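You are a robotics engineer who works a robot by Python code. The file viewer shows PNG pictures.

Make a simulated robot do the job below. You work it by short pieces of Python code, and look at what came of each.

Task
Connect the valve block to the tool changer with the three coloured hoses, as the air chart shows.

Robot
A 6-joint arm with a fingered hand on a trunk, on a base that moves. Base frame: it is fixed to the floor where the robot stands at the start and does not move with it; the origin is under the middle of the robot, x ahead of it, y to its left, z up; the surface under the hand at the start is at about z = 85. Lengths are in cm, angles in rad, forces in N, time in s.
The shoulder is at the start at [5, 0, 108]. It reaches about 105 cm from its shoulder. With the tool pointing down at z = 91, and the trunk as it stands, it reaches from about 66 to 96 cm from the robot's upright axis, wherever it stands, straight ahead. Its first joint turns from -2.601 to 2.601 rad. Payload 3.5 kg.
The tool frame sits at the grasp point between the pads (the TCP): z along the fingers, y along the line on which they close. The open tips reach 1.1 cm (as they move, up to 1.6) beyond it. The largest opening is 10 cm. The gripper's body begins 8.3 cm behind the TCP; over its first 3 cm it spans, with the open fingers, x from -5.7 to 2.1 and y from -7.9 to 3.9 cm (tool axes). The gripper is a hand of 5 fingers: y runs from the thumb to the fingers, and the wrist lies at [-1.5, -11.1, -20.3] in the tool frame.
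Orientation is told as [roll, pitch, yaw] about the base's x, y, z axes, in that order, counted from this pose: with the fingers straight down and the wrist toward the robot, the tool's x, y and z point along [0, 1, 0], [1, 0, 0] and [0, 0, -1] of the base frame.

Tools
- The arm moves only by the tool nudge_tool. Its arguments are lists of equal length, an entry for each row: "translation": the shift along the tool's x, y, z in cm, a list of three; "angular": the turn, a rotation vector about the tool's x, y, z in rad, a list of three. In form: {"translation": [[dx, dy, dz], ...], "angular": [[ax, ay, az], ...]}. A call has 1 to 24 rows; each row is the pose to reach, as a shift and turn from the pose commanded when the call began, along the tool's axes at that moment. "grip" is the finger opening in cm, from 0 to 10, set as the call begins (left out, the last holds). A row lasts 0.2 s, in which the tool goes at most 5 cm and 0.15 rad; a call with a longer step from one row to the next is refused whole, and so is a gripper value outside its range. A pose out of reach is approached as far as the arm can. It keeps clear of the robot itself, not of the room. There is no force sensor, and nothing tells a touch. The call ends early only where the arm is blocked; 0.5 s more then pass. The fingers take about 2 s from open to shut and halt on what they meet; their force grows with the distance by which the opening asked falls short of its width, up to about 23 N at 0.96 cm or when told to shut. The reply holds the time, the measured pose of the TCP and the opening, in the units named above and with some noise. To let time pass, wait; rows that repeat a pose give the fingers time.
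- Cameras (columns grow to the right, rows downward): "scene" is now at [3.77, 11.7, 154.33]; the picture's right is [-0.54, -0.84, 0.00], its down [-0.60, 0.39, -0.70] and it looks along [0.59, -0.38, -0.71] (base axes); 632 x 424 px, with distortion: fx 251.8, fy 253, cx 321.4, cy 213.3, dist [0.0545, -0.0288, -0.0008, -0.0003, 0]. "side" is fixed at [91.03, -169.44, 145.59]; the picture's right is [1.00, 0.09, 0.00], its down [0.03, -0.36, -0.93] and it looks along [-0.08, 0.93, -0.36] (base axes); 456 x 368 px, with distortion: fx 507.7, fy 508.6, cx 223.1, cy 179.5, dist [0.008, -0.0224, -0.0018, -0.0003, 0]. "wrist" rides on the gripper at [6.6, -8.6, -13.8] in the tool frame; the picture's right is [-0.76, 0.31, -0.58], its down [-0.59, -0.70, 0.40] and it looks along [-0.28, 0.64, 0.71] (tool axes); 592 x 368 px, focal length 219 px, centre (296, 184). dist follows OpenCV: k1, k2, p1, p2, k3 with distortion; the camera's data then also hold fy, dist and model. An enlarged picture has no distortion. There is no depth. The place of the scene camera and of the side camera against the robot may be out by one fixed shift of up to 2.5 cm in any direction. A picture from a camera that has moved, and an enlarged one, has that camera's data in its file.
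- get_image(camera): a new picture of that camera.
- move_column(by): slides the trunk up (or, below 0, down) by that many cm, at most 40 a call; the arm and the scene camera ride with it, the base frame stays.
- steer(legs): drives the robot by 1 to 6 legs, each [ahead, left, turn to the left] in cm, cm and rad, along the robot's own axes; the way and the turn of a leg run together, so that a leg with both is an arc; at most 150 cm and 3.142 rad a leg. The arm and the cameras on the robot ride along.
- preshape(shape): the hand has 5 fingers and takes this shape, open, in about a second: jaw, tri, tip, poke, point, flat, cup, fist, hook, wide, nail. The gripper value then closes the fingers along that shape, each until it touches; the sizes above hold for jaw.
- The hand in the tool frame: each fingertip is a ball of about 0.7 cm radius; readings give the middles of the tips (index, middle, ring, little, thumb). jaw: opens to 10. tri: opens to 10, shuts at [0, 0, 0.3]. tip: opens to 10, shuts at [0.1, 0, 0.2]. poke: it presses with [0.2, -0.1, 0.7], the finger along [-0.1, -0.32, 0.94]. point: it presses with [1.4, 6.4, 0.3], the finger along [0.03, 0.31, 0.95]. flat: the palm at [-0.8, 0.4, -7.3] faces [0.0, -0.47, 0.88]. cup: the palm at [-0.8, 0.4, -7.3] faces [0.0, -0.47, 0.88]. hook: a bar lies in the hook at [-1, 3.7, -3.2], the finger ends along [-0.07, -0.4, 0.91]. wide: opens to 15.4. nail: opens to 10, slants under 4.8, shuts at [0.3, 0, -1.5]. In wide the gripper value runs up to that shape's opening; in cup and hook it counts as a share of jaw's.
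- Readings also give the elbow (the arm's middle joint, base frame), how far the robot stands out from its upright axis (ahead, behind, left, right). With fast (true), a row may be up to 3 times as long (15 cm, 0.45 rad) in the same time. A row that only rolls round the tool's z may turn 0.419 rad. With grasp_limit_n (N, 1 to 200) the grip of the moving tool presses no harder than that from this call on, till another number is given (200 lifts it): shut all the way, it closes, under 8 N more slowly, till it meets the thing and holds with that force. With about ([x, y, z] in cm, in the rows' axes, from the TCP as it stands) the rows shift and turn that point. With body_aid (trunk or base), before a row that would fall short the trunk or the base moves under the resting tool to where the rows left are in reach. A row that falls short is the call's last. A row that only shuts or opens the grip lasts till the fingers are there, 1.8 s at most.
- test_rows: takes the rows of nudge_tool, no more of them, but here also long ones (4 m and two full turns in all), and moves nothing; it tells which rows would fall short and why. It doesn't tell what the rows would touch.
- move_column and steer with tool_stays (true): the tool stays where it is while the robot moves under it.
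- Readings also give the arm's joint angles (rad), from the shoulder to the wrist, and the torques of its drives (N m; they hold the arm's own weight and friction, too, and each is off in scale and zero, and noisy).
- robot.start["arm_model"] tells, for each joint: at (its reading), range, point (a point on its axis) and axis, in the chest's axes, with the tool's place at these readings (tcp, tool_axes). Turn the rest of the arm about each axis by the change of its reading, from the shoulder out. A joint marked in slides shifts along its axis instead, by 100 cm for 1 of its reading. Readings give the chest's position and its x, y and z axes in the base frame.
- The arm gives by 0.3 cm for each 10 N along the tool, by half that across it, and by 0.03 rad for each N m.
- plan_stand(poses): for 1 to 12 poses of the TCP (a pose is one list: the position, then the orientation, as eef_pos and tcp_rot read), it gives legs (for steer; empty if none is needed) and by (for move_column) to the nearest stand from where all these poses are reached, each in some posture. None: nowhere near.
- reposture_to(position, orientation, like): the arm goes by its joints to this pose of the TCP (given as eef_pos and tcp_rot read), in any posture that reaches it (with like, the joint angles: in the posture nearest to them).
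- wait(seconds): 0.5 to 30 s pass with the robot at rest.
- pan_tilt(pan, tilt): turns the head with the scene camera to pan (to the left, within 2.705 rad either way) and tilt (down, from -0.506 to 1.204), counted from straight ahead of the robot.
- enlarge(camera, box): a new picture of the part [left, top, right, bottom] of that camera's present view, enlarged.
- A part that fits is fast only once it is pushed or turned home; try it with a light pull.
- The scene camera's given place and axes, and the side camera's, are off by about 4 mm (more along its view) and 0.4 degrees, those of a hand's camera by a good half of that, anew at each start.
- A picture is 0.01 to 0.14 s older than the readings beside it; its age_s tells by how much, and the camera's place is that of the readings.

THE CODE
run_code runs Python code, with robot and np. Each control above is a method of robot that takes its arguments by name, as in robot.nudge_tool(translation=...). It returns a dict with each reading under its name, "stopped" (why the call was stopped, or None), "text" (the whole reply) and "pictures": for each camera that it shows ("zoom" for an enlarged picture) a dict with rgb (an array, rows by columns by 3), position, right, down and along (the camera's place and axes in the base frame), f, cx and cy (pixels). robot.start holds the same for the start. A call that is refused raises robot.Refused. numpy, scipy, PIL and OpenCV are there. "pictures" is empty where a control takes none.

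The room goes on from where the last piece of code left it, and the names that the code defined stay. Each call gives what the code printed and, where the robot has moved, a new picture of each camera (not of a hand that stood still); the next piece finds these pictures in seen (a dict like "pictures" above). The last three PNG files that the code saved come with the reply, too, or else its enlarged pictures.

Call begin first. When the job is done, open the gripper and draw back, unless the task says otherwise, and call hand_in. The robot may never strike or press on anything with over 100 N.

Request:
begin()

```text
The code runs in /workdir/runs/start0.
t: 0.0
eef_pos: [74.17, 0.71, 120.51]
tcp_rot: [0.0, -0.001, -0.002]
finger_gap: 10.0
shape: jaw
fingertips: [[0.64, 5.59, 0.05], [-1.12, 5.73, 0.42], [-2.87, 5.66, -0.06], [-4.28, 5.32, -2.09], [0.03, -5.81, 0.33]]
joint angles: [0.016, 2.086, 0.0, 0.188, 0.009, -1.44, -0.014]
joint torques: [2.24, 18.16, -0.17, 13.71, -0.27, 1.02, -0.04]
elbow: [54.04, -0.66, 135.86]
trunk travel left (down, up): [-57.5, 13.5]
robot x, y, heading: [0.08, -0.09, 0.003]
stands out: [81.3, 31.0, 31.0, 31.0]
chest position: [-0.02, 0.02, 108.08]
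chest axes: [[1.0, 0.0, 0.0005], [0.0, 1.0, -0.0006], [-0.0005, 0.0006, 1.0]]
head pan, tilt: [-0.574, 0.792]
at 0 s; pictures: scene, wrist, side
```

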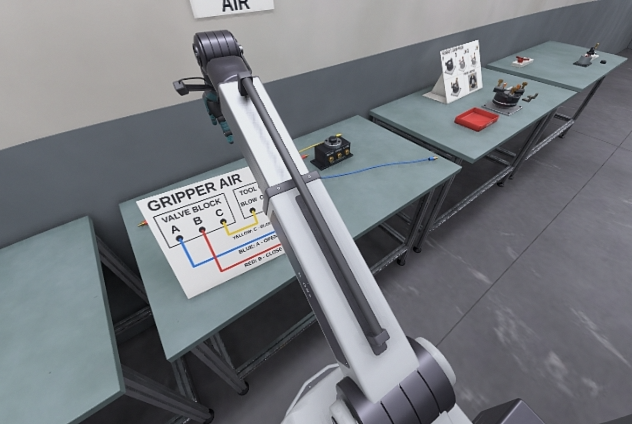

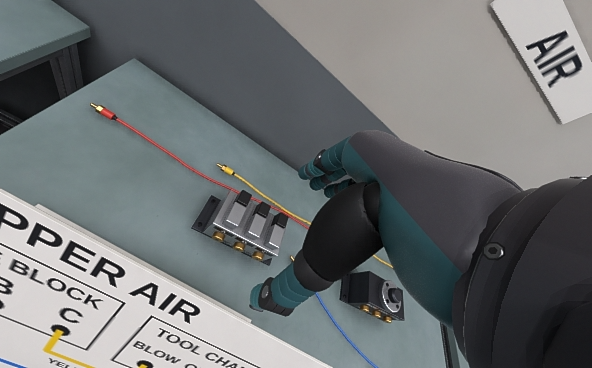

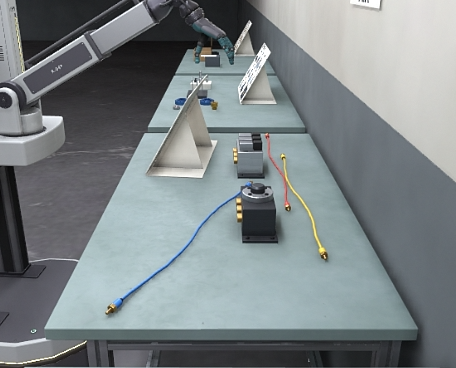

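```python
import pickle
print(robot.start.keys())
print(robot.start['arm_model'])
for k,v in robot.start['pictures'].items():
    print(k,{a:b for a,b in v.items() if a!='rgb'})
a=robot.enlarge(camera='scene',box=[120,150,320,310])
b=robot.enlarge(camera='side',box=[200,120,340,270])
c=robot.enlarge(camera='wrist',box=[170,150,420,340])
print(a['text'])
```

```text
dict_keys(['stopped', 'text', 't', 'eef_pos', 'tcp_rot', 'finger_gap', 'shape', 'fingertips', 'joint angles', 'joint torques', 'elbow', 'trunk travel left (down, up)', 'robot x, y, heading', 'stands out', 'chest position', 'chest axes', 'head pan, tilt', 'pictures', 'arm_model'])
{'at': [0.01501, 2.08549, 0.0, 0.18815, 0.00908, -1.43972, -0.01326], 'range': [[-2.56563, 2.56563], [0.66323, 2.40855], [0.0, 0.0], [0.0, 0.33161], [-2.86234, 2.86234], [-2.00713, 2.00713], [-3.00197, 3.00197]], 'point': [[5.05, -0.06, -12.97], [5.06, -0.07, 0.03], [36.4, -0.55, 17.73], [54.52, -0.83, 27.97], [54.52, -0.83, 27.97], [63.23, -0.96, 32.89], [67.14, -0.96, 27.69]], 'axis': [[-0.0005, 0.0006, -1.0], [-0.0149, -0.9999, -0.0006], [0.0, 0.0, 0.0], [0.8706, -0.0133, 0.4918], [0.8706, -0.0133, 0.4918], [-0.0105, -0.9999, -0.0085], [0.6014, 0.0005, -0.7989]], 'slides': [False, False, False, True, False, False, False], 'tcp': [74.34, 0.55, 12.59], 'tool_axes': [[-0.0001, 1.0, 0.0006], [1.0, 0.0001, -0.0005], [-0.0005, 0.0006, -1.0]]}
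scene {'position': array([  3.77,  11.7 , 154.33]), 'right': array([-5.428e-01, -8.399e-01,  2.000e-04]), 'down': array([-0.5974,  0.3859, -0.703 ]), 'along': array([ 0.5903, -0.3817, -0.7112]), 'f': 251.8, 'cx': 321.4, 'cy': 213.3, 'fy': 253.0, 'dist': array([ 0.0545, -0.0288, -0.0008, -0.0003,  0.    ]), 'model': 'radial', 'age_s': 0.025}
wrist {'position': array([ 65.6 ,   7.44, 134.53]), 'right': array([ 0.3077, -0.7557,  0.5781]), 'down': array([-0.7026, -0.5902, -0.3976]), 'along': array([ 0.6417, -0.2837, -0.7125]), 'f': 219.0, 'cx': 296.0, 'cy': 184.0, 'age_s': 0.051}
side {'position': array([  91.03, -169.44,  145.59]), 'right': array([0.9963, 0.086 , 0.    ]), 'down': array([ 0.0312, -0.3614, -0.9319]), 'along': array([-0.0801,  0.9284, -0.3628]), 'f': 507.7, 'cx': 223.1, 'cy': 179.5, 'fy': 508.6, 'dist': array([ 0.008 , -0.0224, -0.0018, -0.0003,  0.    ]), 'model': 'radial', 'age_s': 0.065}
2.66 times; it has an f, cx and cy of its own
at 0 s; pictures: 002_zoom.png, 003_zoom.png, 004_zoom.png
```

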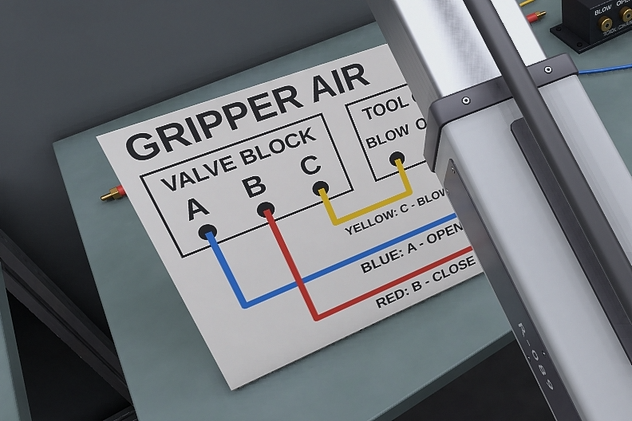

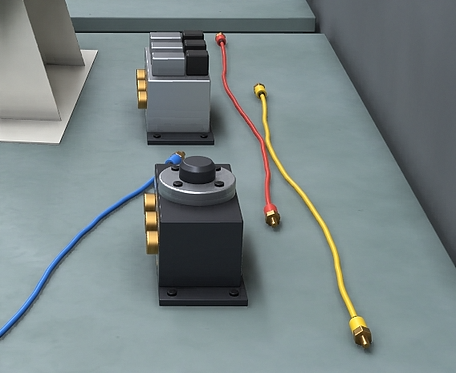

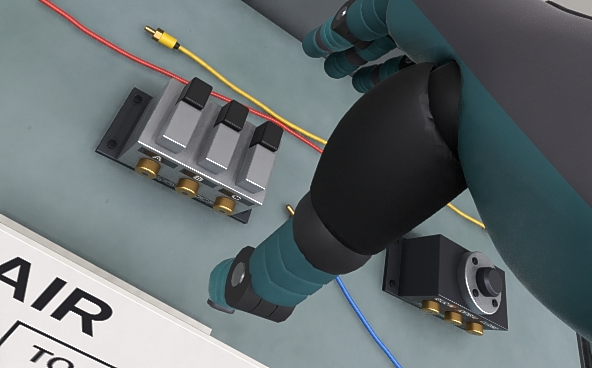

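```python
import cv2, time
from PIL import Image
from scipy.spatial.transform import Rotation as Rot
np.set_printoptions(precision=2,suppress=True,linewidth=160)
def ray(c,uv):
    u,v=uv
    fy=c.get('fy',c['f'])
    x=(u-c['cx'])/c['f']; y=(v-c['cy'])/fy
    if c.get('dist') is not None and np.any(c['dist']):
        K=np.array([[c['f'],0,c['cx']],[0,fy,c['cy']],[0,0,1.]])
        x,y=cv2.undistortPoints(np.array([[[u,v]]],float),K,np.array(c['dist'],float))[0,0]
    d=x*np.array(c['right'])+y*np.array(c['down'])+np.array(c['along'])
    return np.array(c['position'],float),d/np.linalg.norm(d)
def proj(c,P):
    P=np.atleast_2d(np.array(P,float))-c['position']
    Q=np.stack([P@c['right'],P@c['down'],P@c['along']],1)
    fy=c.get('fy',c['f'])
    K=np.array([[c['f'],0,c['cx']],[0,fy,c['cy']],[0,0,1.]])
    d=np.array(c['dist'],float) if c.get('dist') is not None else np.zeros(5)
    r=cv2.projectPoints(Q,np.zeros(3),np.zeros(3),K,d)[0][:,0]
    return r[0] if len(r)==1 else r
def onz(c,uv,z):
    o,d=ray(c,uv); return o+d*(z-o[2])/d[2]
def onx(c,uv,x):
    o,d=ray(c,uv); return o+d*(x-o[0])/d[0]
def tri(obs):
    A=np.zeros((3,3));b=np.zeros(3);R=[]
    for c,uv in obs:
        o,d=ray(c,uv);M=np.eye(3)-np.outer(d,d);A+=M;b+=M@o;R.append((o,M))
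    p=np.linalg.solve(A,b)
    return p,[round(float(np.linalg.norm(M@(p-o))),2) for o,M in R]
S0=robot.start['pictures']
za,zb,zc=[x['pictures']['zoom'] for x in (a,b,c)]
print({k:v for k,v in zc.items() if k!='rgb'})
print('portA',tri([(zb,(141,74)),(zc,(149,168))]))
print('portC',tri([(zb,(140,102)),(zc,(224,205))]))
print('T1',tri([(zb,(147,202)),(zc,(431,307))]))
print('T3',tri([(zb,(149,243)),(zc,(475,329))]))
print('yel end',tri([(zb,(260,87)),(zc,(152,34))]))
print('blue end',tri([(zb,(182,154)),(zc,(290,208))]))
for n,uv in dict(blue=(111,309),yel=(324,256),red=(288,208),red2=(268,136),c1=(44,331),c2=(418,331),c3=(305,133),c4=(145,133),ch1=(146,175),ch2=(203,177),ch3=(217,141)).items():
    print(n,onz(S0['side'],uv,85.5))
d=robot.enlarge(camera='scene',box=[290,120,380,185])
e=robot.enlarge(camera='side',box=[70,270,160,340])
f=robot.enlarge(camera='scene',box=[170,0,300,60])
```

```text
{'position': array([ 65.6 ,   7.44, 134.53]), 'right': array([ 0.31, -0.76,  0.58]), 'down': array([-0.7 , -0.59, -0.4 ]), 'along': array([ 0.64, -0.28, -0.71]), 'f': 424.1, 'cx': 297.9, 'cy': 65.9, 'age_s': 0.051}
portA (array([80.99,  0.43, 90.65]), [0.41, 0.41])
portC (array([81.77, -8.96, 89.84]), [0.73, 0.73])
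T1 (array([ 84.74, -42.79,  90.05]), [0.72, 0.72])
T3 (array([ 85.59, -52.6 ,  89.81]), [0.78, 0.78])
yel end (array([97.73,  8.56, 86.36]), [0.04, 0.04])
blue end (array([ 87.6 , -18.84,  86.35]), [0.49, 0.49])
blue [ 61.79 -87.63  85.5 ]
yel [105.68 -63.01  85.5 ]
red [ 98.13 -36.37  85.5 ]
red2 [92.16 35.75 85.5 ]
c1 [ 51.43 -95.34  85.5 ]
c2 [120.28 -89.42  85.5 ]
c3 [107.84  41.6   85.5 ]
c4 [39.94 35.73 85.5 ]
ch1 [ 51.78 -13.79  85.5 ]
ch2 [ 70.95 -13.98  85.5 ]
ch3 [71.62 26.83 85.5 ]
at 0 s; pictures: 005_zoom.png, 006_zoom.png, 007_zoom.png
```

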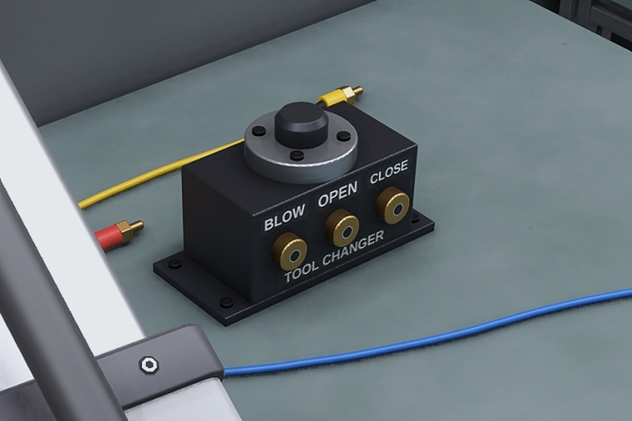

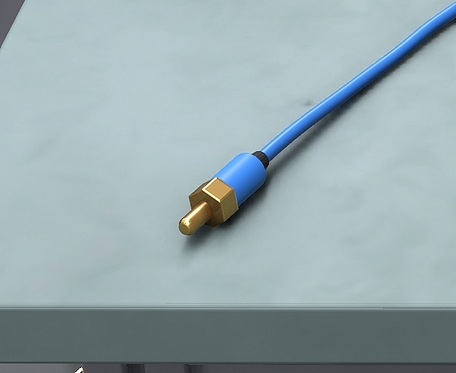

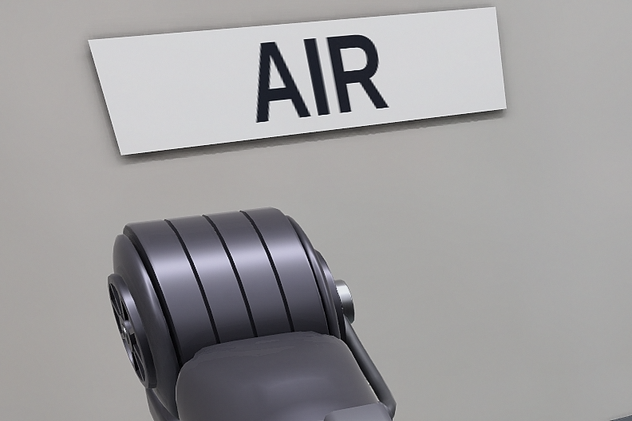

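```python
print('chart TL',tri([(za,(97,135)),(S0['side'],(201,72))]))
print('chart BL',onz(za,(232,390),85.3))
g=robot.enlarge(camera='side',box=[130,50,250,190])
for sh in ['tip','tri','nail']:
    r=robot.preshape(shape=sh)
    print(sh,r['finger_gap'],r['fingertips'])
    for gp in [4,2]:
        r=robot.nudge_tool(translation=[[0,0,0]],angular=[[0,0,0]],grip=gp)
        print(sh,gp,r['finger_gap'],r['fingertips'])
    im=robot.enlarge(camera='side',box=[160,0,260,80])['pictures']['zoom']['rgb']
    w=robot.get_image(camera='wrist')['pictures']['wrist']['rgb']
    h=min(im.shape[0],w.shape[0])
    Image.fromarray(np.hstack([im[:h],w[:h]])).save(f'sh_{sh}.png')
print(r['text'])
```

```text
chart TL (array([ 65.69,  24.3 , 113.15]), [0.33, 0.33])
chart BL [52.9  25.03 85.3 ]
tip 9.98 [[0.05, 5.42, -0.04], [-0.9, -1.16, -2.96], [-2.4, -1.51, -3.51], [-3.49, -1.41, -4.16], [0.03, -5.81, 0.33]]
tip 4 3.78 [[-0.03, 2.69, 0.4], [-0.84, -1.2, -3.19], [-2.45, -1.56, -4.08], [-3.33, -1.6, -4.89], [0.01, -2.81, 0.17]]
tip 2 1.87 [[0.15, 1.42, 0.26], [-0.86, -1.19, -3.26], [-2.38, -1.72, -4.06], [-3.32, -1.57, -5.03], [-0.01, -1.44, 0.18]]
tri 9.65 [[0.83, 5.37, 0.03], [-0.9, 5.1, 0.42], [-2.3, -1.69, -4.1], [-3.26, -1.62, -4.9], [-0.05, -5.69, 0.3]]
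tri 4 3.79 [[0.83, 2.65, 0.4], [-0.87, 2.67, 0.44], [-2.31, -1.64, -4.09], [-3.26, -1.62, -4.9], [-0.03, -2.79, 0.32]]
tri 2 1.87 [[0.89, 1.75, 0.39], [-0.94, 1.69, 0.42], [-2.31, -1.64, -4.09], [-3.26, -1.62, -4.9], [0.05, -1.77, 0.29]]
nail 9.8 [[0.21, 5.57, -0.03], [-1.03, -1.0, -2.82], [-2.31, -1.64, -4.09], [-3.26, -1.62, -4.9], [0.0, -5.59, 0.31]]
nail 4 3.93 [[0.26, 2.56, -1.39], [-1.0, -1.2, -3.32], [-2.24, -1.59, -4.09], [-3.26, -1.62, -4.9], [0.29, -2.63, -1.39]]
nail 2 2.04 [[0.37, 1.62, -1.38], [-1.0, -1.2, -3.32], [-2.42, -1.72, -4.13], [-3.26, -1.62, -4.9], [0.24, -1.77, -1.56]]
t: 14.8
eef_pos: [74.26, 0.59, 120.63]
tcp_rot: [-0.002, -0.002, -0.002]
finger_gap: 2.04
shape: nail
fingertips: [[0.37, 1.62, -1.38], [-1.0, -1.2, -3.32], [-2.42, -1.72, -4.13], [-3.26, -1.62, -4.9], [0.24, -1.77, -1.56]]
joint angles: [0.016, 2.086, 0.0, 0.188, 0.009, -1.438, -0.014]
joint torques: [2.2, 18.01, -0.25, 13.12, -0.26, 0.98, -0.03]
elbow: [54.25, -0.9, 135.95]
joints allow a turn about the tool's z of: [1.396, -0.873]
trunk travel left (down, up): [-57.5, 13.5]
robot x, y, heading: [0.08, -0.09, 0.003]
stands out: [80.3, 31.0, 31.0, 31.0]
chest position: [-0.02, 0.02, 108.08]
chest axes: [[1.0, 0.0, 0.0005], [0.0, 1.0, -0.0006], [-0.0005, 0.0006, 1.0]]
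head pan, tilt: [-0.574, 0.792]
at 15 s; pictures: scene, wrist, side, sh_tip.png, sh_tri.png, sh_nail.png
```

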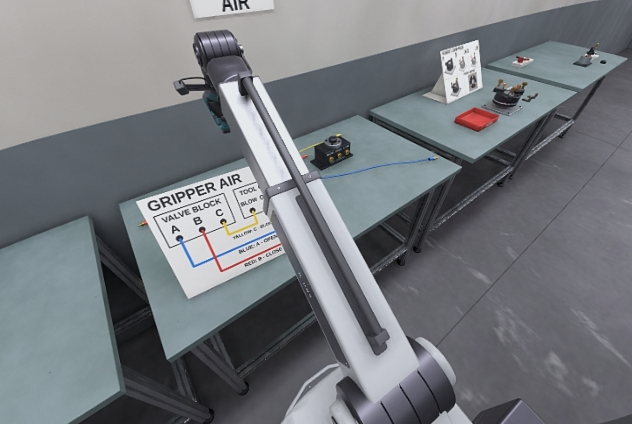

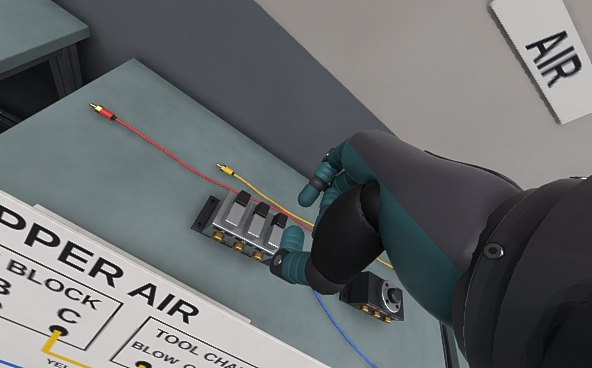

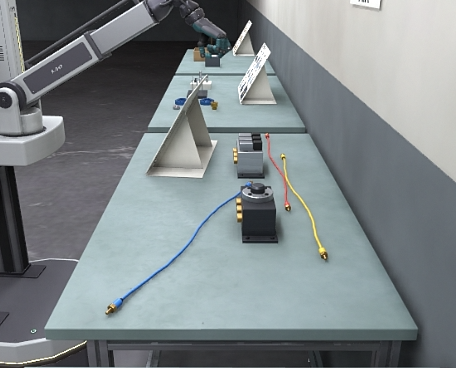

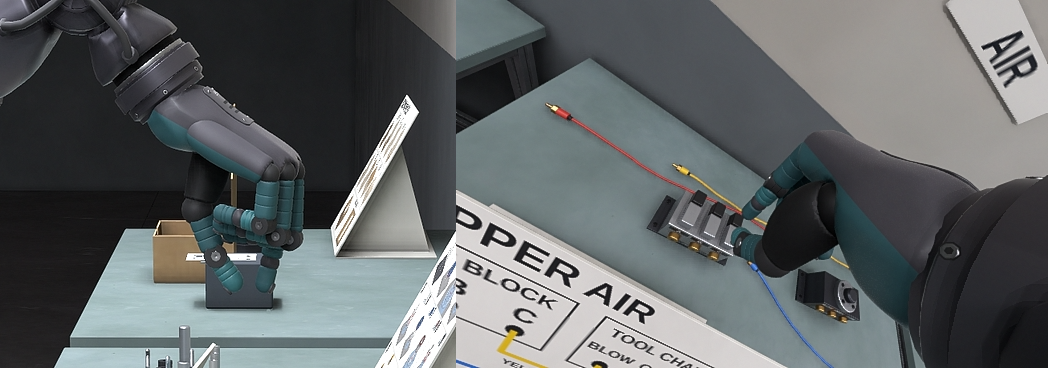

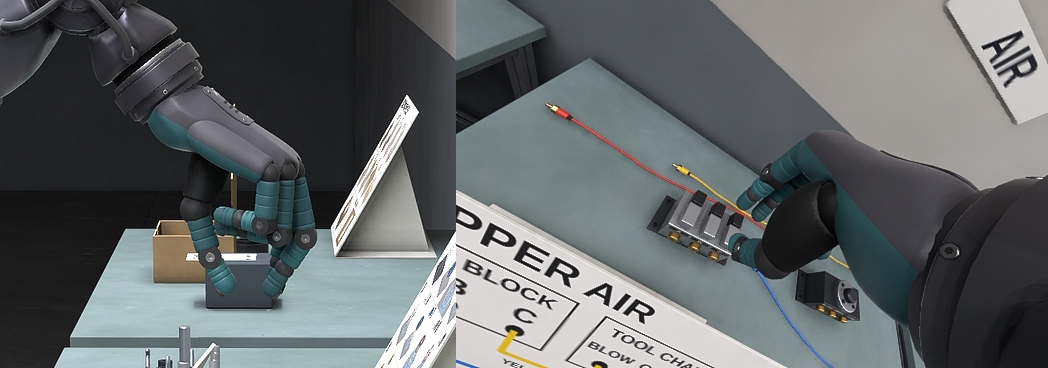

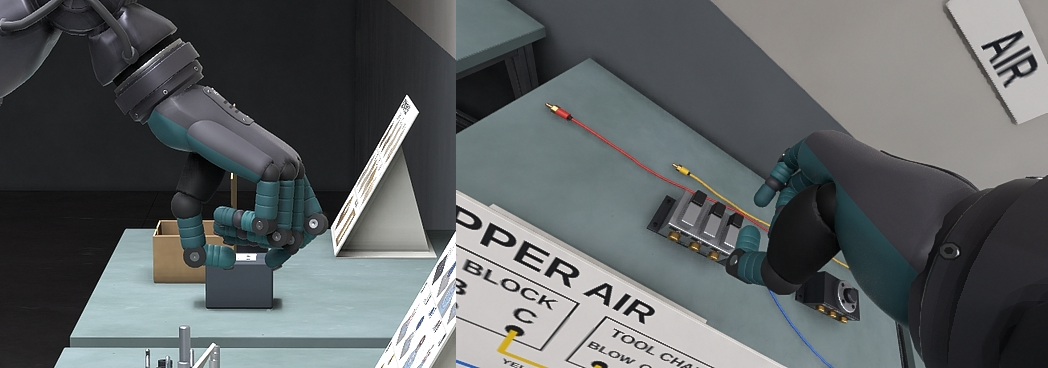

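```python
R0=np.array([[0,1,0],[1,0,0],[0,0,-1.]]).T
def Rof(rpy): return Rot.from_euler('xyz',rpy).as_matrix()@R0
def rpyof(R): return Rot.from_matrix(R@R0.T).as_euler('xyz')
LAST=[r]
def upd(r):
    LAST[0]=r; return r
def cur():
    r=LAST[0]; return np.array(r['eef_pos'],float),Rof(r['tcp_rot'])
def show(r=None):
    r=r or LAST[0]
    print('t',r['t'],'pos',r['eef_pos'],'rot',r['tcp_rot'],'gap',r['finger_gap'],'q',r['joint angles'],'stop',r['stopped'])
CMD=[None]
def rows_for(p0,Ra,way,step=2.5,astep=0.08):
    T=[];A=[];pa,Rp=p0,Ra
    for p,R in way:
        p=np.array(p,float)
        rv=Rot.from_matrix(Rp.T@R).as_rotvec()
        n=max(1,int(np.ceil(max(np.linalg.norm(p-pa)/step,np.linalg.norm(rv)/astep))))
        for i in range(1,n+1):
            T.append(pa+(p-pa)*i/n); A.append(Rp@Rot.from_rotvec(rv*i/n).as_matrix())
        pa,Rp=p,R
    return T,A
def go(p=None,R=None,way=None,step=2.5,astep=0.08,fresh=False,quiet=False,**kw):
    if CMD[0] is None or fresh: CMD[0]=cur()
    p0,Ra=CMD[0]
    if way is None: way=[(p0 if p is None else p, Ra if R is None else R)]
    T,A=rows_for(p0,Ra,way,step,astep)
    for i in range(0,len(T),24):
        p0,Ra=CMD[0]
        tr=[(Ra.T@(t-p0)).tolist() for t in T[i:i+24]]
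        an=[Rot.from_matrix(Ra.T@a).as_rotvec().tolist() for a in A[i:i+24]]
        r=upd(robot.nudge_tool(translation=tr,angular=an,**kw))
        CMD[0]=(T[i:i+24][-1],A[i:i+24][-1])
        if r['stopped']:
            print('STOPPED',r['text']); CMD[0]=None; return r
    e=np.linalg.norm(cur()[0]-CMD[0][0])
    if e>0.6: print('pos err',cur()[0]-CMD[0][0]); print(r['text'])
    if not quiet: show()
    return r
def img(cam): return robot.get_image(camera=cam)['pictures'][cam]
def zoom(cam,box): return robot.enlarge(camera=cam,box=[int(round(x)) for x in box])['pictures']['zoom']
SIZE=dict(wrist=(592,368),side=(456,368),scene=(632,424))
def zoomat(cam,P,w,c=None):
    c=c or img(cam); u,v=proj(c,P); W,H=SIZE[cam]; h=w*H/W
    l=min(max(u-w/2,0),W-w); t=min(max(v-h/2,0),H-h)
    return zoom(cam,[l,t,l+w,t+h])
def save(name,*cs,scale=1,vert=False):
    ims=[c['rgb'] if isinstance(c,dict) else c for c in cs]
    ims=[np.array(i,np.uint8) for i in ims]
    if scale!=1: ims=[cv2.resize(i,None,fx=scale,fy=scale,interpolation=cv2.INTER_CUBIC) for i in ims]
    if vert:
        W=max(i.shape[1] for i in ims); o=np.vstack([np.pad(i,((0,0),(0,W-i.shape[1]),(0,0))) for i in ims])
    else:
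        H=max(i.shape[0] for i in ims); o=np.hstack([np.pad(i,((0,H-i.shape[0]),(0,0),(0,0))) for i in ims])
    Image.fromarray(o).save(name+'.png')
upd(robot.preshape(shape='tri'))
upd(robot.move_column(by=13.5)); show()
print(LAST[0]['trunk travel left (down, up)'])
go([82,0,124],Rof([0,0.25,0]),grip=2,fresh=True)
W1=img('wrist')
V1=zoomat('wrist',[84,-4,91],150,W1)
V1b=zoomat('wrist',[92,33,86],100,W1)
save('a',V1); save('b',V1b)
```

```text
t 17.9 pos [74.21, 0.67, 134.08] rot [-0.002, -0.002, -0.002] gap 9.96 q [0.016, 2.08, 0.0, 0.187, 0.009, -1.435, -0.014] stop None
[-71.0, 0.0]
t 19.7 pos [82.11, 0.08, 123.87] rot [0.0, 0.249, 0.002] gap 2.44 q [0.021, 1.902, 0.0, 0.276, 0.009, -1.506, -0.021] stop None
at 20 s; pictures: scene, wrist, side, a.png, b.png
```

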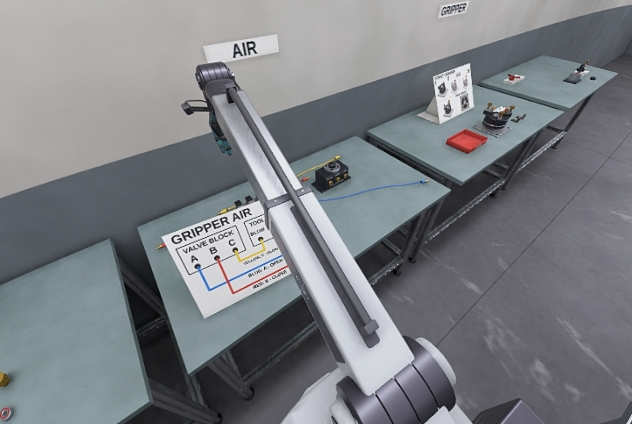

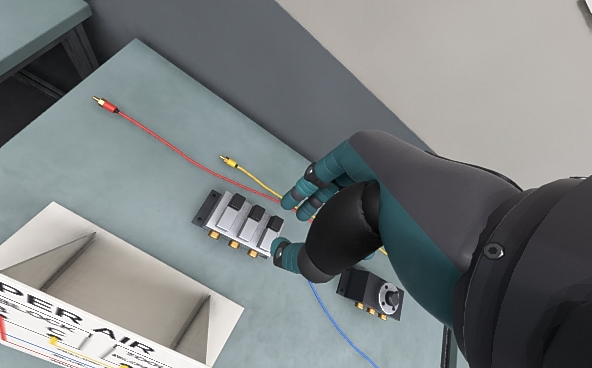

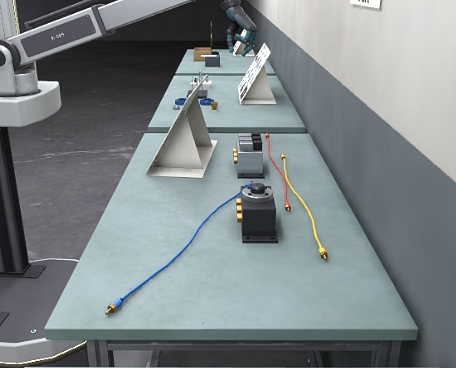

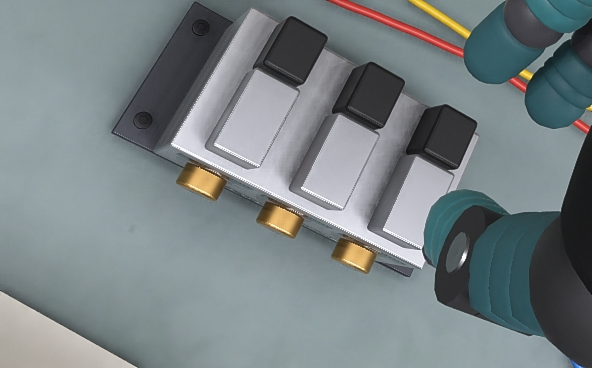

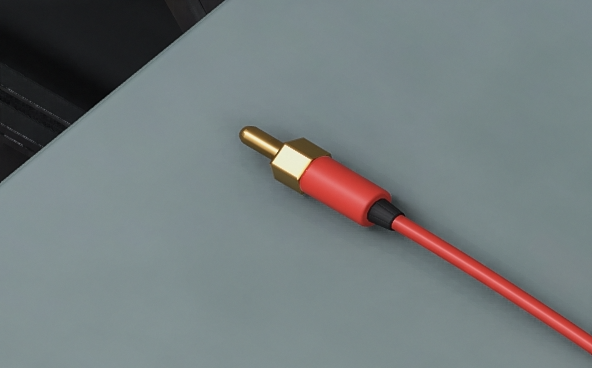

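```python
pts=[onz(V1b,uv,86) for uv in [(240,132),(280,155),(305,170),(378,211),(398,222)]]
print([np.round(np.linalg.norm(p-pts[0]),2) for p in pts],pts[0],pts[-1])
print('dia',np.linalg.norm(onz(V1b,(358,174),86)-onz(V1b,(336,211),86)))
print('table corner',tri([(S0['wrist'],(135,58)),(W1,(137,38))]))
print('chart base', onz(W1,(54,201),85.2),onz(W1,(244,309),85.2))
go([80,-24,124],Rof([0,0.2,0.0]))
W2=img('wrist')
V2=zoomat('wrist',[84,-4,91],150,W2)
T2=zoomat('wrist',[88,-47,91],150,W2)
save('a',V2,T2); save('b',W2,scale=2)
```

```text
[np.float64(0.0), np.float64(1.24), np.float64(2.04), np.float64(4.37), np.float64(5.01)] [92.3  35.22 86.  ] [92.85 30.24 86.  ]
dia 1.6010762190437378
table corner (array([110.37,  40.65,  84.85]), [0.18, 0.18])
chart base [73.2  26.12 85.2 ] [ 71.97 -15.44  85.2 ]
t 23.0 pos [80.18, -24.04, 124.04] rot [-0.001, 0.2, 0.001] gap 2.13 q [0.358, 1.894, 0.0, 0.29, 0.154, -1.475, -0.344] stop None
at 23 s; pictures: scene, wrist, side, a.png, b.png
```

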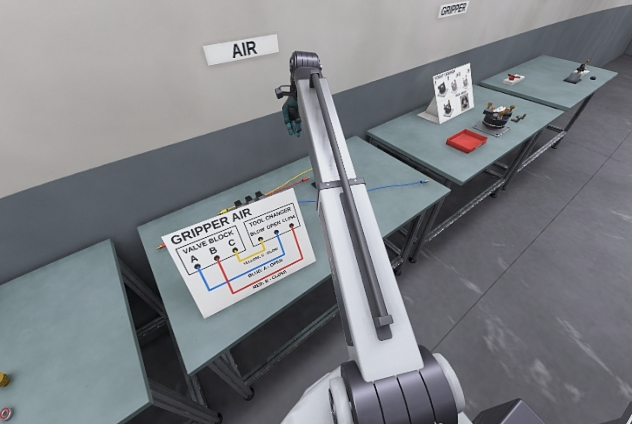

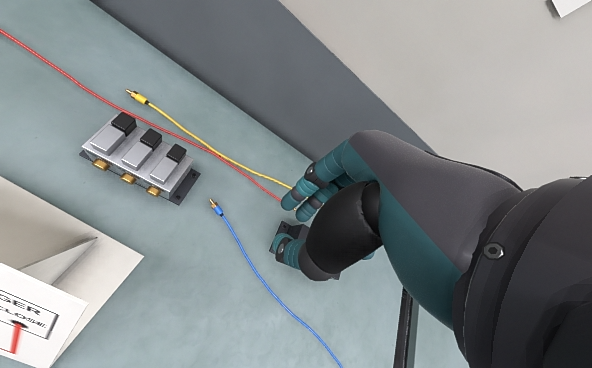

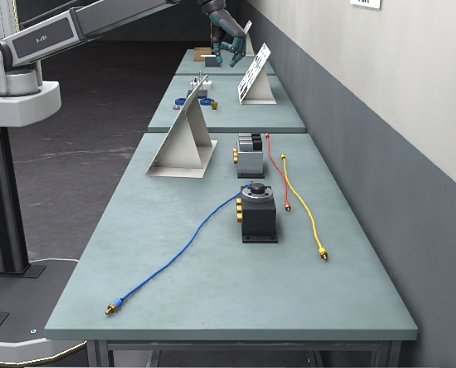

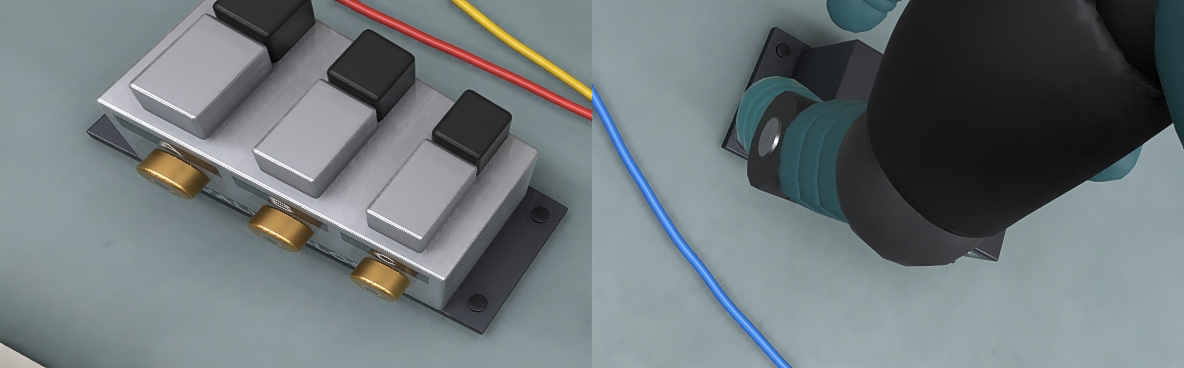

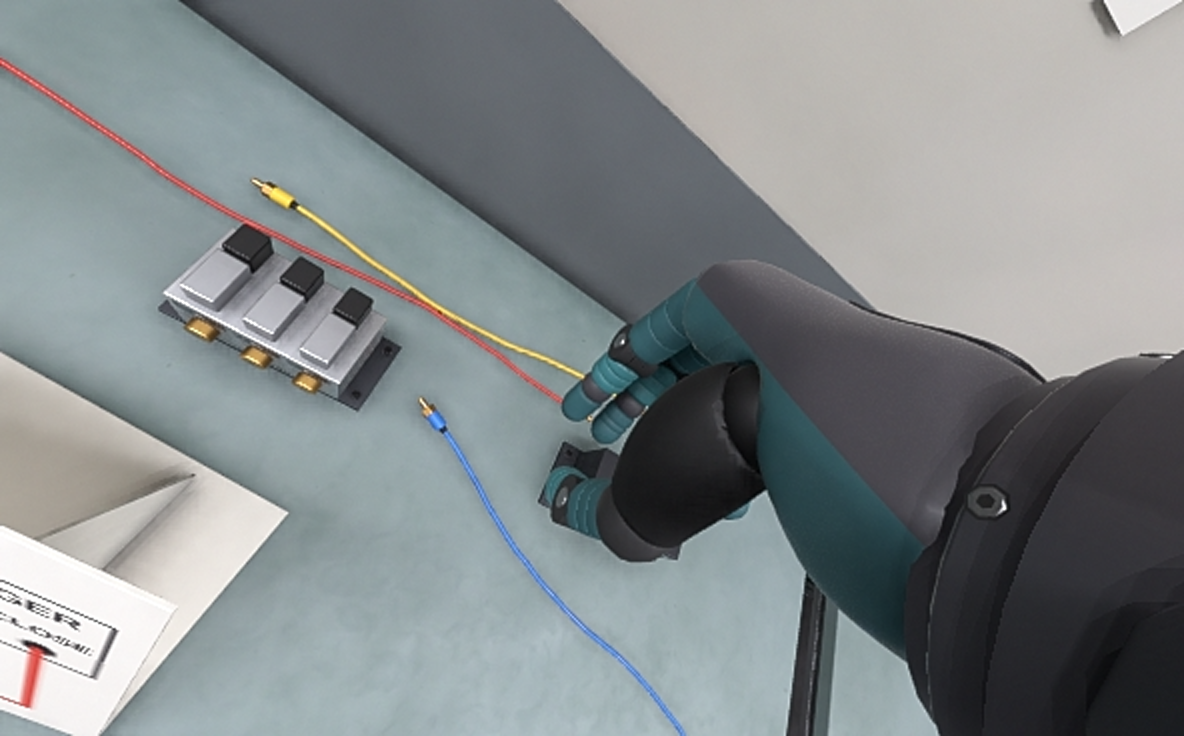

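```python
Sc=img('scene')
CH=zoom('scene',[150,180,360,320]); save('a',CH,scale=2)
print('chart base R',tri([(W1,(244,309)),(W2,(144,256.5))]))
print('chart TR',tri([(W2,(89,303)),(Sc,(294,189)),(S0['side'],(208,75))]))
print('chart TR',tri([(W2,(89,303)),(Sc,(294,189))]))
print('chart TL',tri([(za,(97,135)),(Sc,(160,232))]))
print('blk front left top',tri([(V1,(170,146)),(V2,(97,100))]))
print('blk front right top',tri([(V1,(424,268)),(V2,(445,279))]))
print('plate front right',tri([(V1,(411,277)),(V2,(482,333))]))
print('plate front left',tri([(V1,(111,131)),(V2,(86,132))]))
print('sol A front left',tri([(V1,(214,143)),(V2,(131,84))]))
print('sol A front right',tri([(V1,(258,164)),(V2,(195,118))]))
print('coil B front left',tri([(V1,(347,93)),(V2,(328,68))]))
print('pA',tri([(V1,(201,181)),(V2,(173,173))]))
print('pB',tri([(V1,(280,219)),(V2,(280,228))]))
print('pC',tri([(V1,(354,255)),(V2,(381,278))]))
```

```text
chart base R (array([ 72.05, -15.29,  85.57]), [0.05, 0.05])
chart TR (array([ 69.19, -15.66, 115.5 ]), [0.2, 5.36, 5.34])
chart TR (array([ 67.45, -16.34, 110.53]), [1.38, 1.38])
chart TL (array([ 77.  ,  26.33, 105.19]), [0.23, 0.23])
blk front left top (array([82.09,  2.9 , 93.19]), [0.04, 0.04])
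blk front right top (array([ 83.49, -11.88,  93.36]), [0.02, 0.02])
plate front right (array([ 83.58, -14.29,  86.13]), [0.06, 0.06])
plate front left (array([81.88,  5.4 , 85.69]), [0.01, 0.01])
sol A front left (array([82.92,  1.52, 95.68]), [0.0, 0.0])
sol A front right (array([83.19, -0.81, 95.5 ]), [0.02, 0.02])
coil B front left (array([88.32, -2.62, 95.43]), [0.22, 0.22])
pA (array([81.75,  0.25, 89.65]), [0.01, 0.01])
pB (array([82.16, -4.48, 89.67]), [0.02, 0.02])
pC (array([82.6 , -9.21, 89.68]), [0.01, 0.01])
at 23 s; pictures: a.png
```

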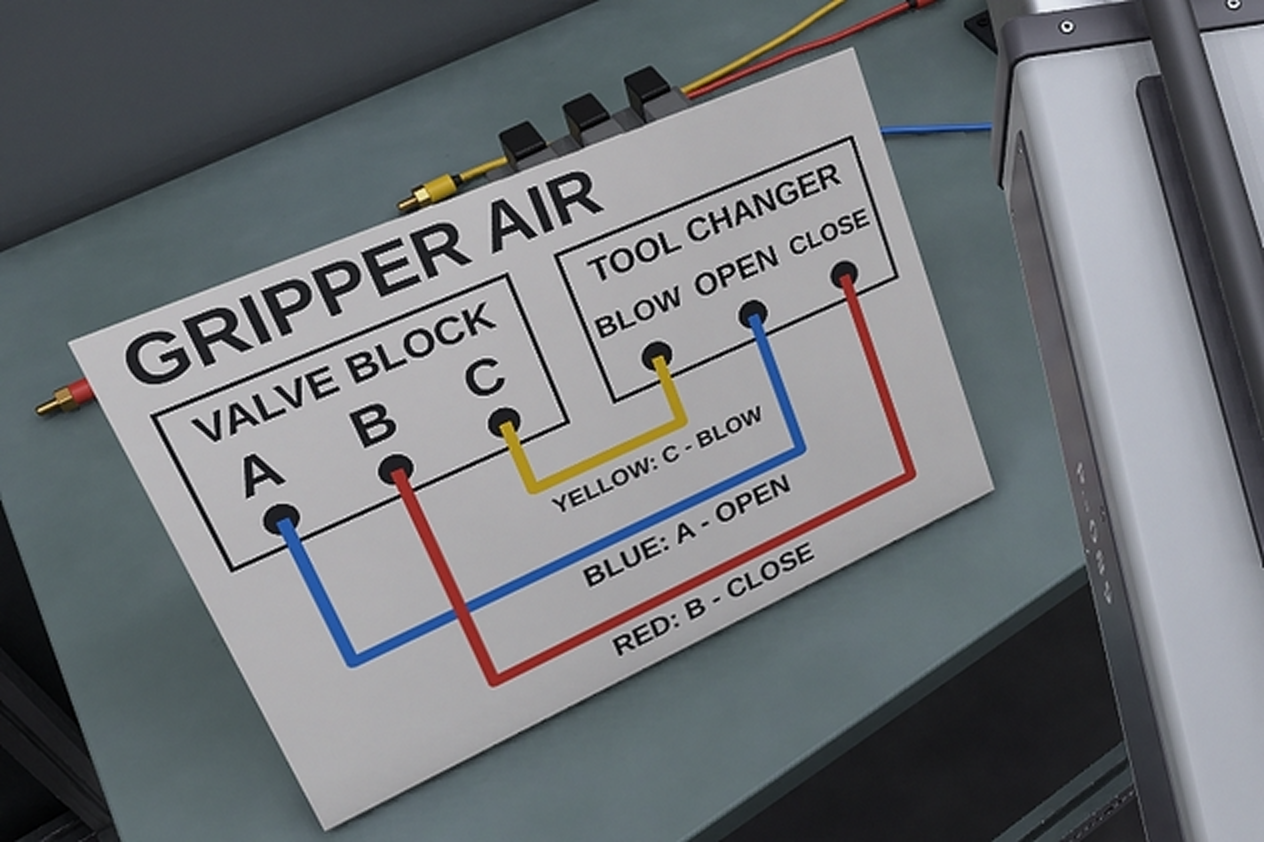

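```python
print('TR',tri([(W2,(89,303)),(CH,(426.5,23.5))]))
print('TL',tri([(za,(97,135)),(CH,(34,170.5))]))
print('BR',onz(CH,(497,245),85.2),'BL',onz(CH,(163,415),85.2))
G=g['pictures']['zoom']
save('a',G,scale=2)
x=zoom('scene',[260,35,350,150]); save('b',x,scale=2)
print(LAST[0]['text'])
```

```text
TR (array([ 67.63, -16.23, 111.01]), [1.21, 1.21])
TL (array([ 67.86,  24.71, 111.29]), [0.0, 0.0])
BR [ 51.82 -16.95  85.2 ] BL [52.96 24.94 85.2 ]
t: 23.0
eef_pos: [80.18, -24.04, 124.04]
tcp_rot: [-0.001, 0.2, 0.001]
finger_gap: 2.13
shape: tri
fingertips: [[0.87, 1.69, 0.38], [-0.85, 1.72, 0.36], [-2.23, -1.7, -4.12], [-3.26, -1.62, -4.9], [0.03, -1.8, 0.32]]
joint angles: [0.358, 1.894, 0.0, 0.29, 0.154, -1.475, -0.344]
joint torques: [2.03, 21.71, -0.25, 8.46, -0.11, 0.81, 0.0]
elbow: [64.56, -22.3, 143.16]
joints allow a turn about the tool's z of: [1.396, -0.524]
trunk travel left (down, up): [-71.0, 0.0]
robot x, y, heading: [0.08, -0.09, 0.003]
stands out: [86.0, 31.0, 31.0, 31.0]
chest position: [-0.06, -0.03, 121.73]
chest axes: [[1.0, 0.0, 0.0004], [0.0, 1.0, -0.0001], [-0.0004, 0.0001, 1.0]]
head pan, tilt: [-0.574, 0.792]
at 23 s; pictures: a.png, b.png
```

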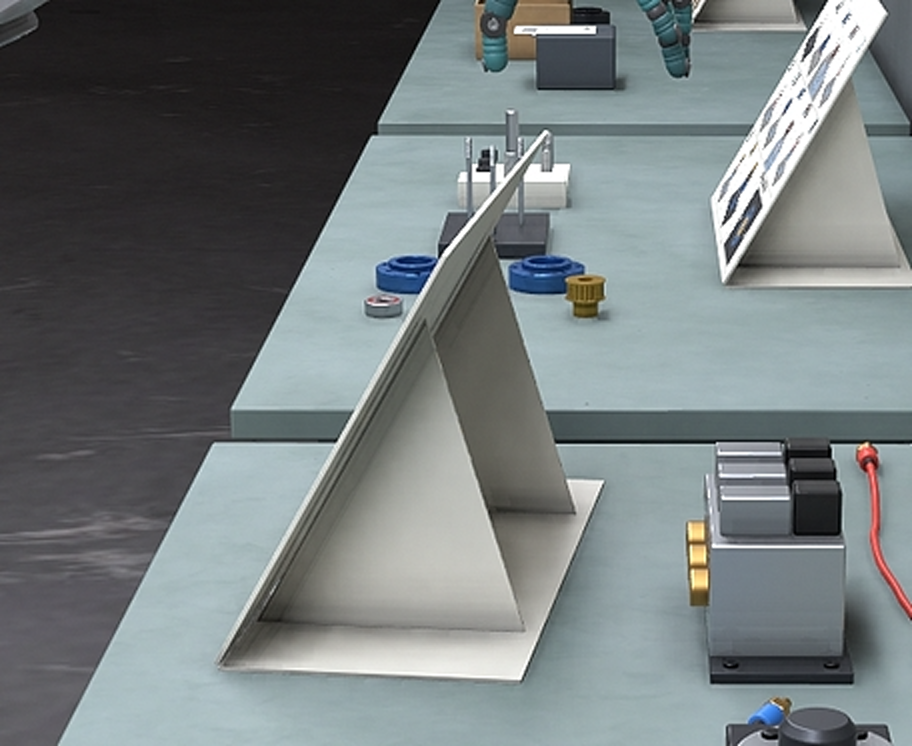

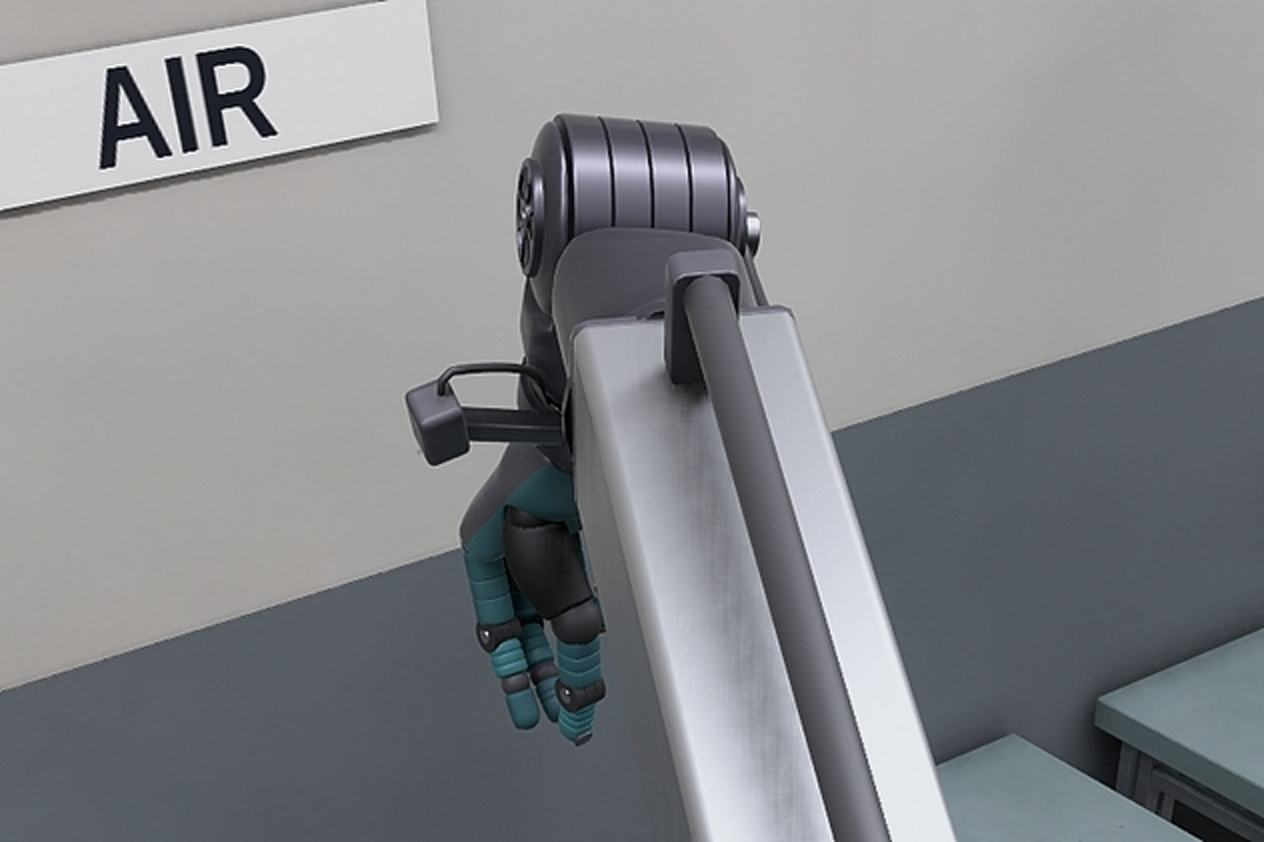

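```python
print(onz(W2,(89,303),111))
go([72,-5,126],Rof([0,0,0]))
r=upd(robot.steer(legs=[[4,-66,0]])); CMD[0]=None
print(r['text'])
r=upd(robot.pan_tilt(pan=0.1,tilt=1.0))
```

```text
[ 68.12 -15.12 111.  ]
t 25.9 pos [72.1, -5.11, 125.82] rot [0.003, -0.002, 0.004] gap 2.13 q [0.12, 1.979, 0.0, 0.134, 0.08, -1.339, -0.117] stop None
t: 29.7
eef_pos: [76.17, -71.71, 125.9]
tcp_rot: [0.004, -0.002, 0.011]
finger_gap: 2.13
shape: tri
fingertips: [[0.87, 1.69, 0.38], [-0.85, 1.72, 0.36], [-2.23, -1.7, -4.12], [-3.26, -1.62, -4.9], [0.03, -1.8, 0.32]]
joint angles: [0.119, 1.979, 0.0, 0.134, 0.08, -1.337, -0.115]
joint torques: [2.2, 17.71, -0.21, 10.7, -0.26, 0.99, -0.03]
elbow: [56.02, -72.38, 142.33]
trunk travel left (down, up): [-71.2, -0.2]
robot x, y, heading: [4.12, -66.69, 0.006]
stands out: [77.4, 31.5, 31.0, 31.0]
chest position: [4.09, -67.1, 121.8]
chest axes: [[1.0, 0.0059, 0.0006], [-0.0059, 1.0, -0.0008], [-0.0006, 0.0008, 1.0]]
head pan, tilt: [-0.574, 0.792]
at 31 s; pictures: scene, wrist, side
```

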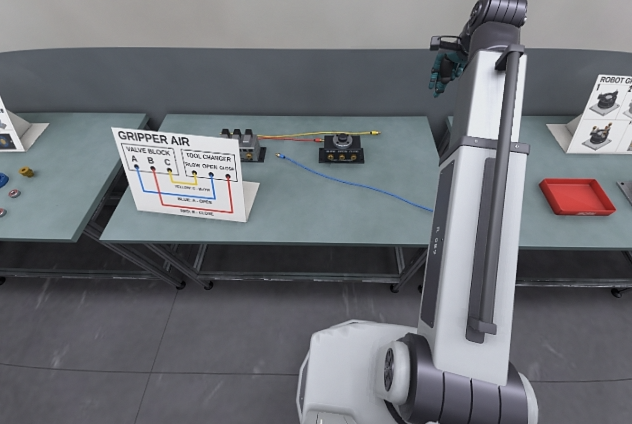

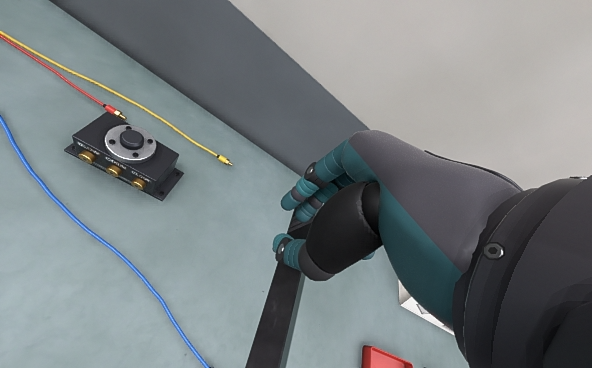

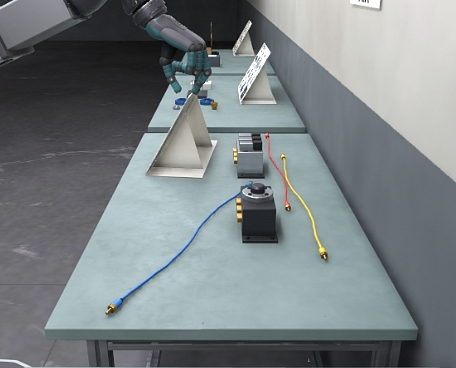

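```python
Sc2=img('scene'); W3=img('wrist'); T3=zoomat('wrist',[87,-47,90],150,W3)
print('leg',onz(Sc2,(395,290),0),onz(Sc2,(181,287),0),'edge',onz(Sc2,(420,245),85),onz(Sc2,(100,240),85))
go([74,-70,105],Rof([0,0,0]),grip=1.6,fresh=True)
def grid(c,p,R,ax=(1,2),rng=(-14,9,-24,2)):
    im=cv2.resize(np.array(c['rgb'],np.uint8),None,fx=2,fy=2,interpolation=cv2.INTER_CUBIC)
    for a in range(rng[0],rng[1]+1,1):
        for b in range(rng[2],rng[3]+1,1):
            t=np.zeros(3);t[ax[0]]=a;t[ax[1]]=b
            u,v=(proj(c,p+R@t)+0.5)*2-0.5
            col=(255,0,0) if a==0 or b==0 else ((255,255,0) if a%5==0 or b%5==0 else (255,255,255))
            cv2.circle(im,(int(round(u)),int(round(v))),1,col,-1)
    return im
p,R=cur()
Sd=img('side')
H1=zoomat('side',p+R@[0,-1,-5],110,Sd)
tips1=np.array(LAST[0]['fingertips']); print(tips1)
upd(robot.preshape(shape='tip')); go(grip=1.6)
H2=zoomat('side',p+R@[0,-1,-5],110,Sd)
tips2=np.array(LAST[0]['fingertips']); print(tips2)
pH,RH=cur()
save('a',grid(H1,p,R),grid(H2,p,R))
W4=img('wrist'); T4=zoomat('wrist',[87,-47,90],190,W4)
save('b',T3,T4,scale=1.5)
```

```text
leg [ 59.84 -92.16   0.  ] [47.7  46.69  0.  ] edge [ 49.99 -79.77  85.  ] [40.4  31.99 85.  ]
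t 34.0 pos [74.19, -70.02, 105.13] rot [0.005, -0.002, 0.004] gap 1.6 q [0.091, 1.639, 0.0, 0.061, 0.066, -0.995, -0.105] stop None
[[ 0.95  1.46  0.34]
 [-0.85  1.52  0.34]
 [-2.43 -1.61 -4.12]
 [-3.32 -1.6  -4.97]
 [-0.04 -1.62  0.34]]
t 37.3 pos [74.19, -70.02, 105.13] rot [0.005, -0.002, 0.004] gap 2.16 q [0.091, 1.639, 0.0, 0.061, 0.066, -0.995, -0.105] stop None
[[ 0.06  1.45  0.33]
 [-0.87 -1.11 -3.17]
 [-2.43 -1.61 -4.12]
 [-3.34 -1.59 -4.9 ]
 [ 0.06 -1.74  0.35]]
at 37 s; pictures: scene, wrist, side, a.png, b.png
```

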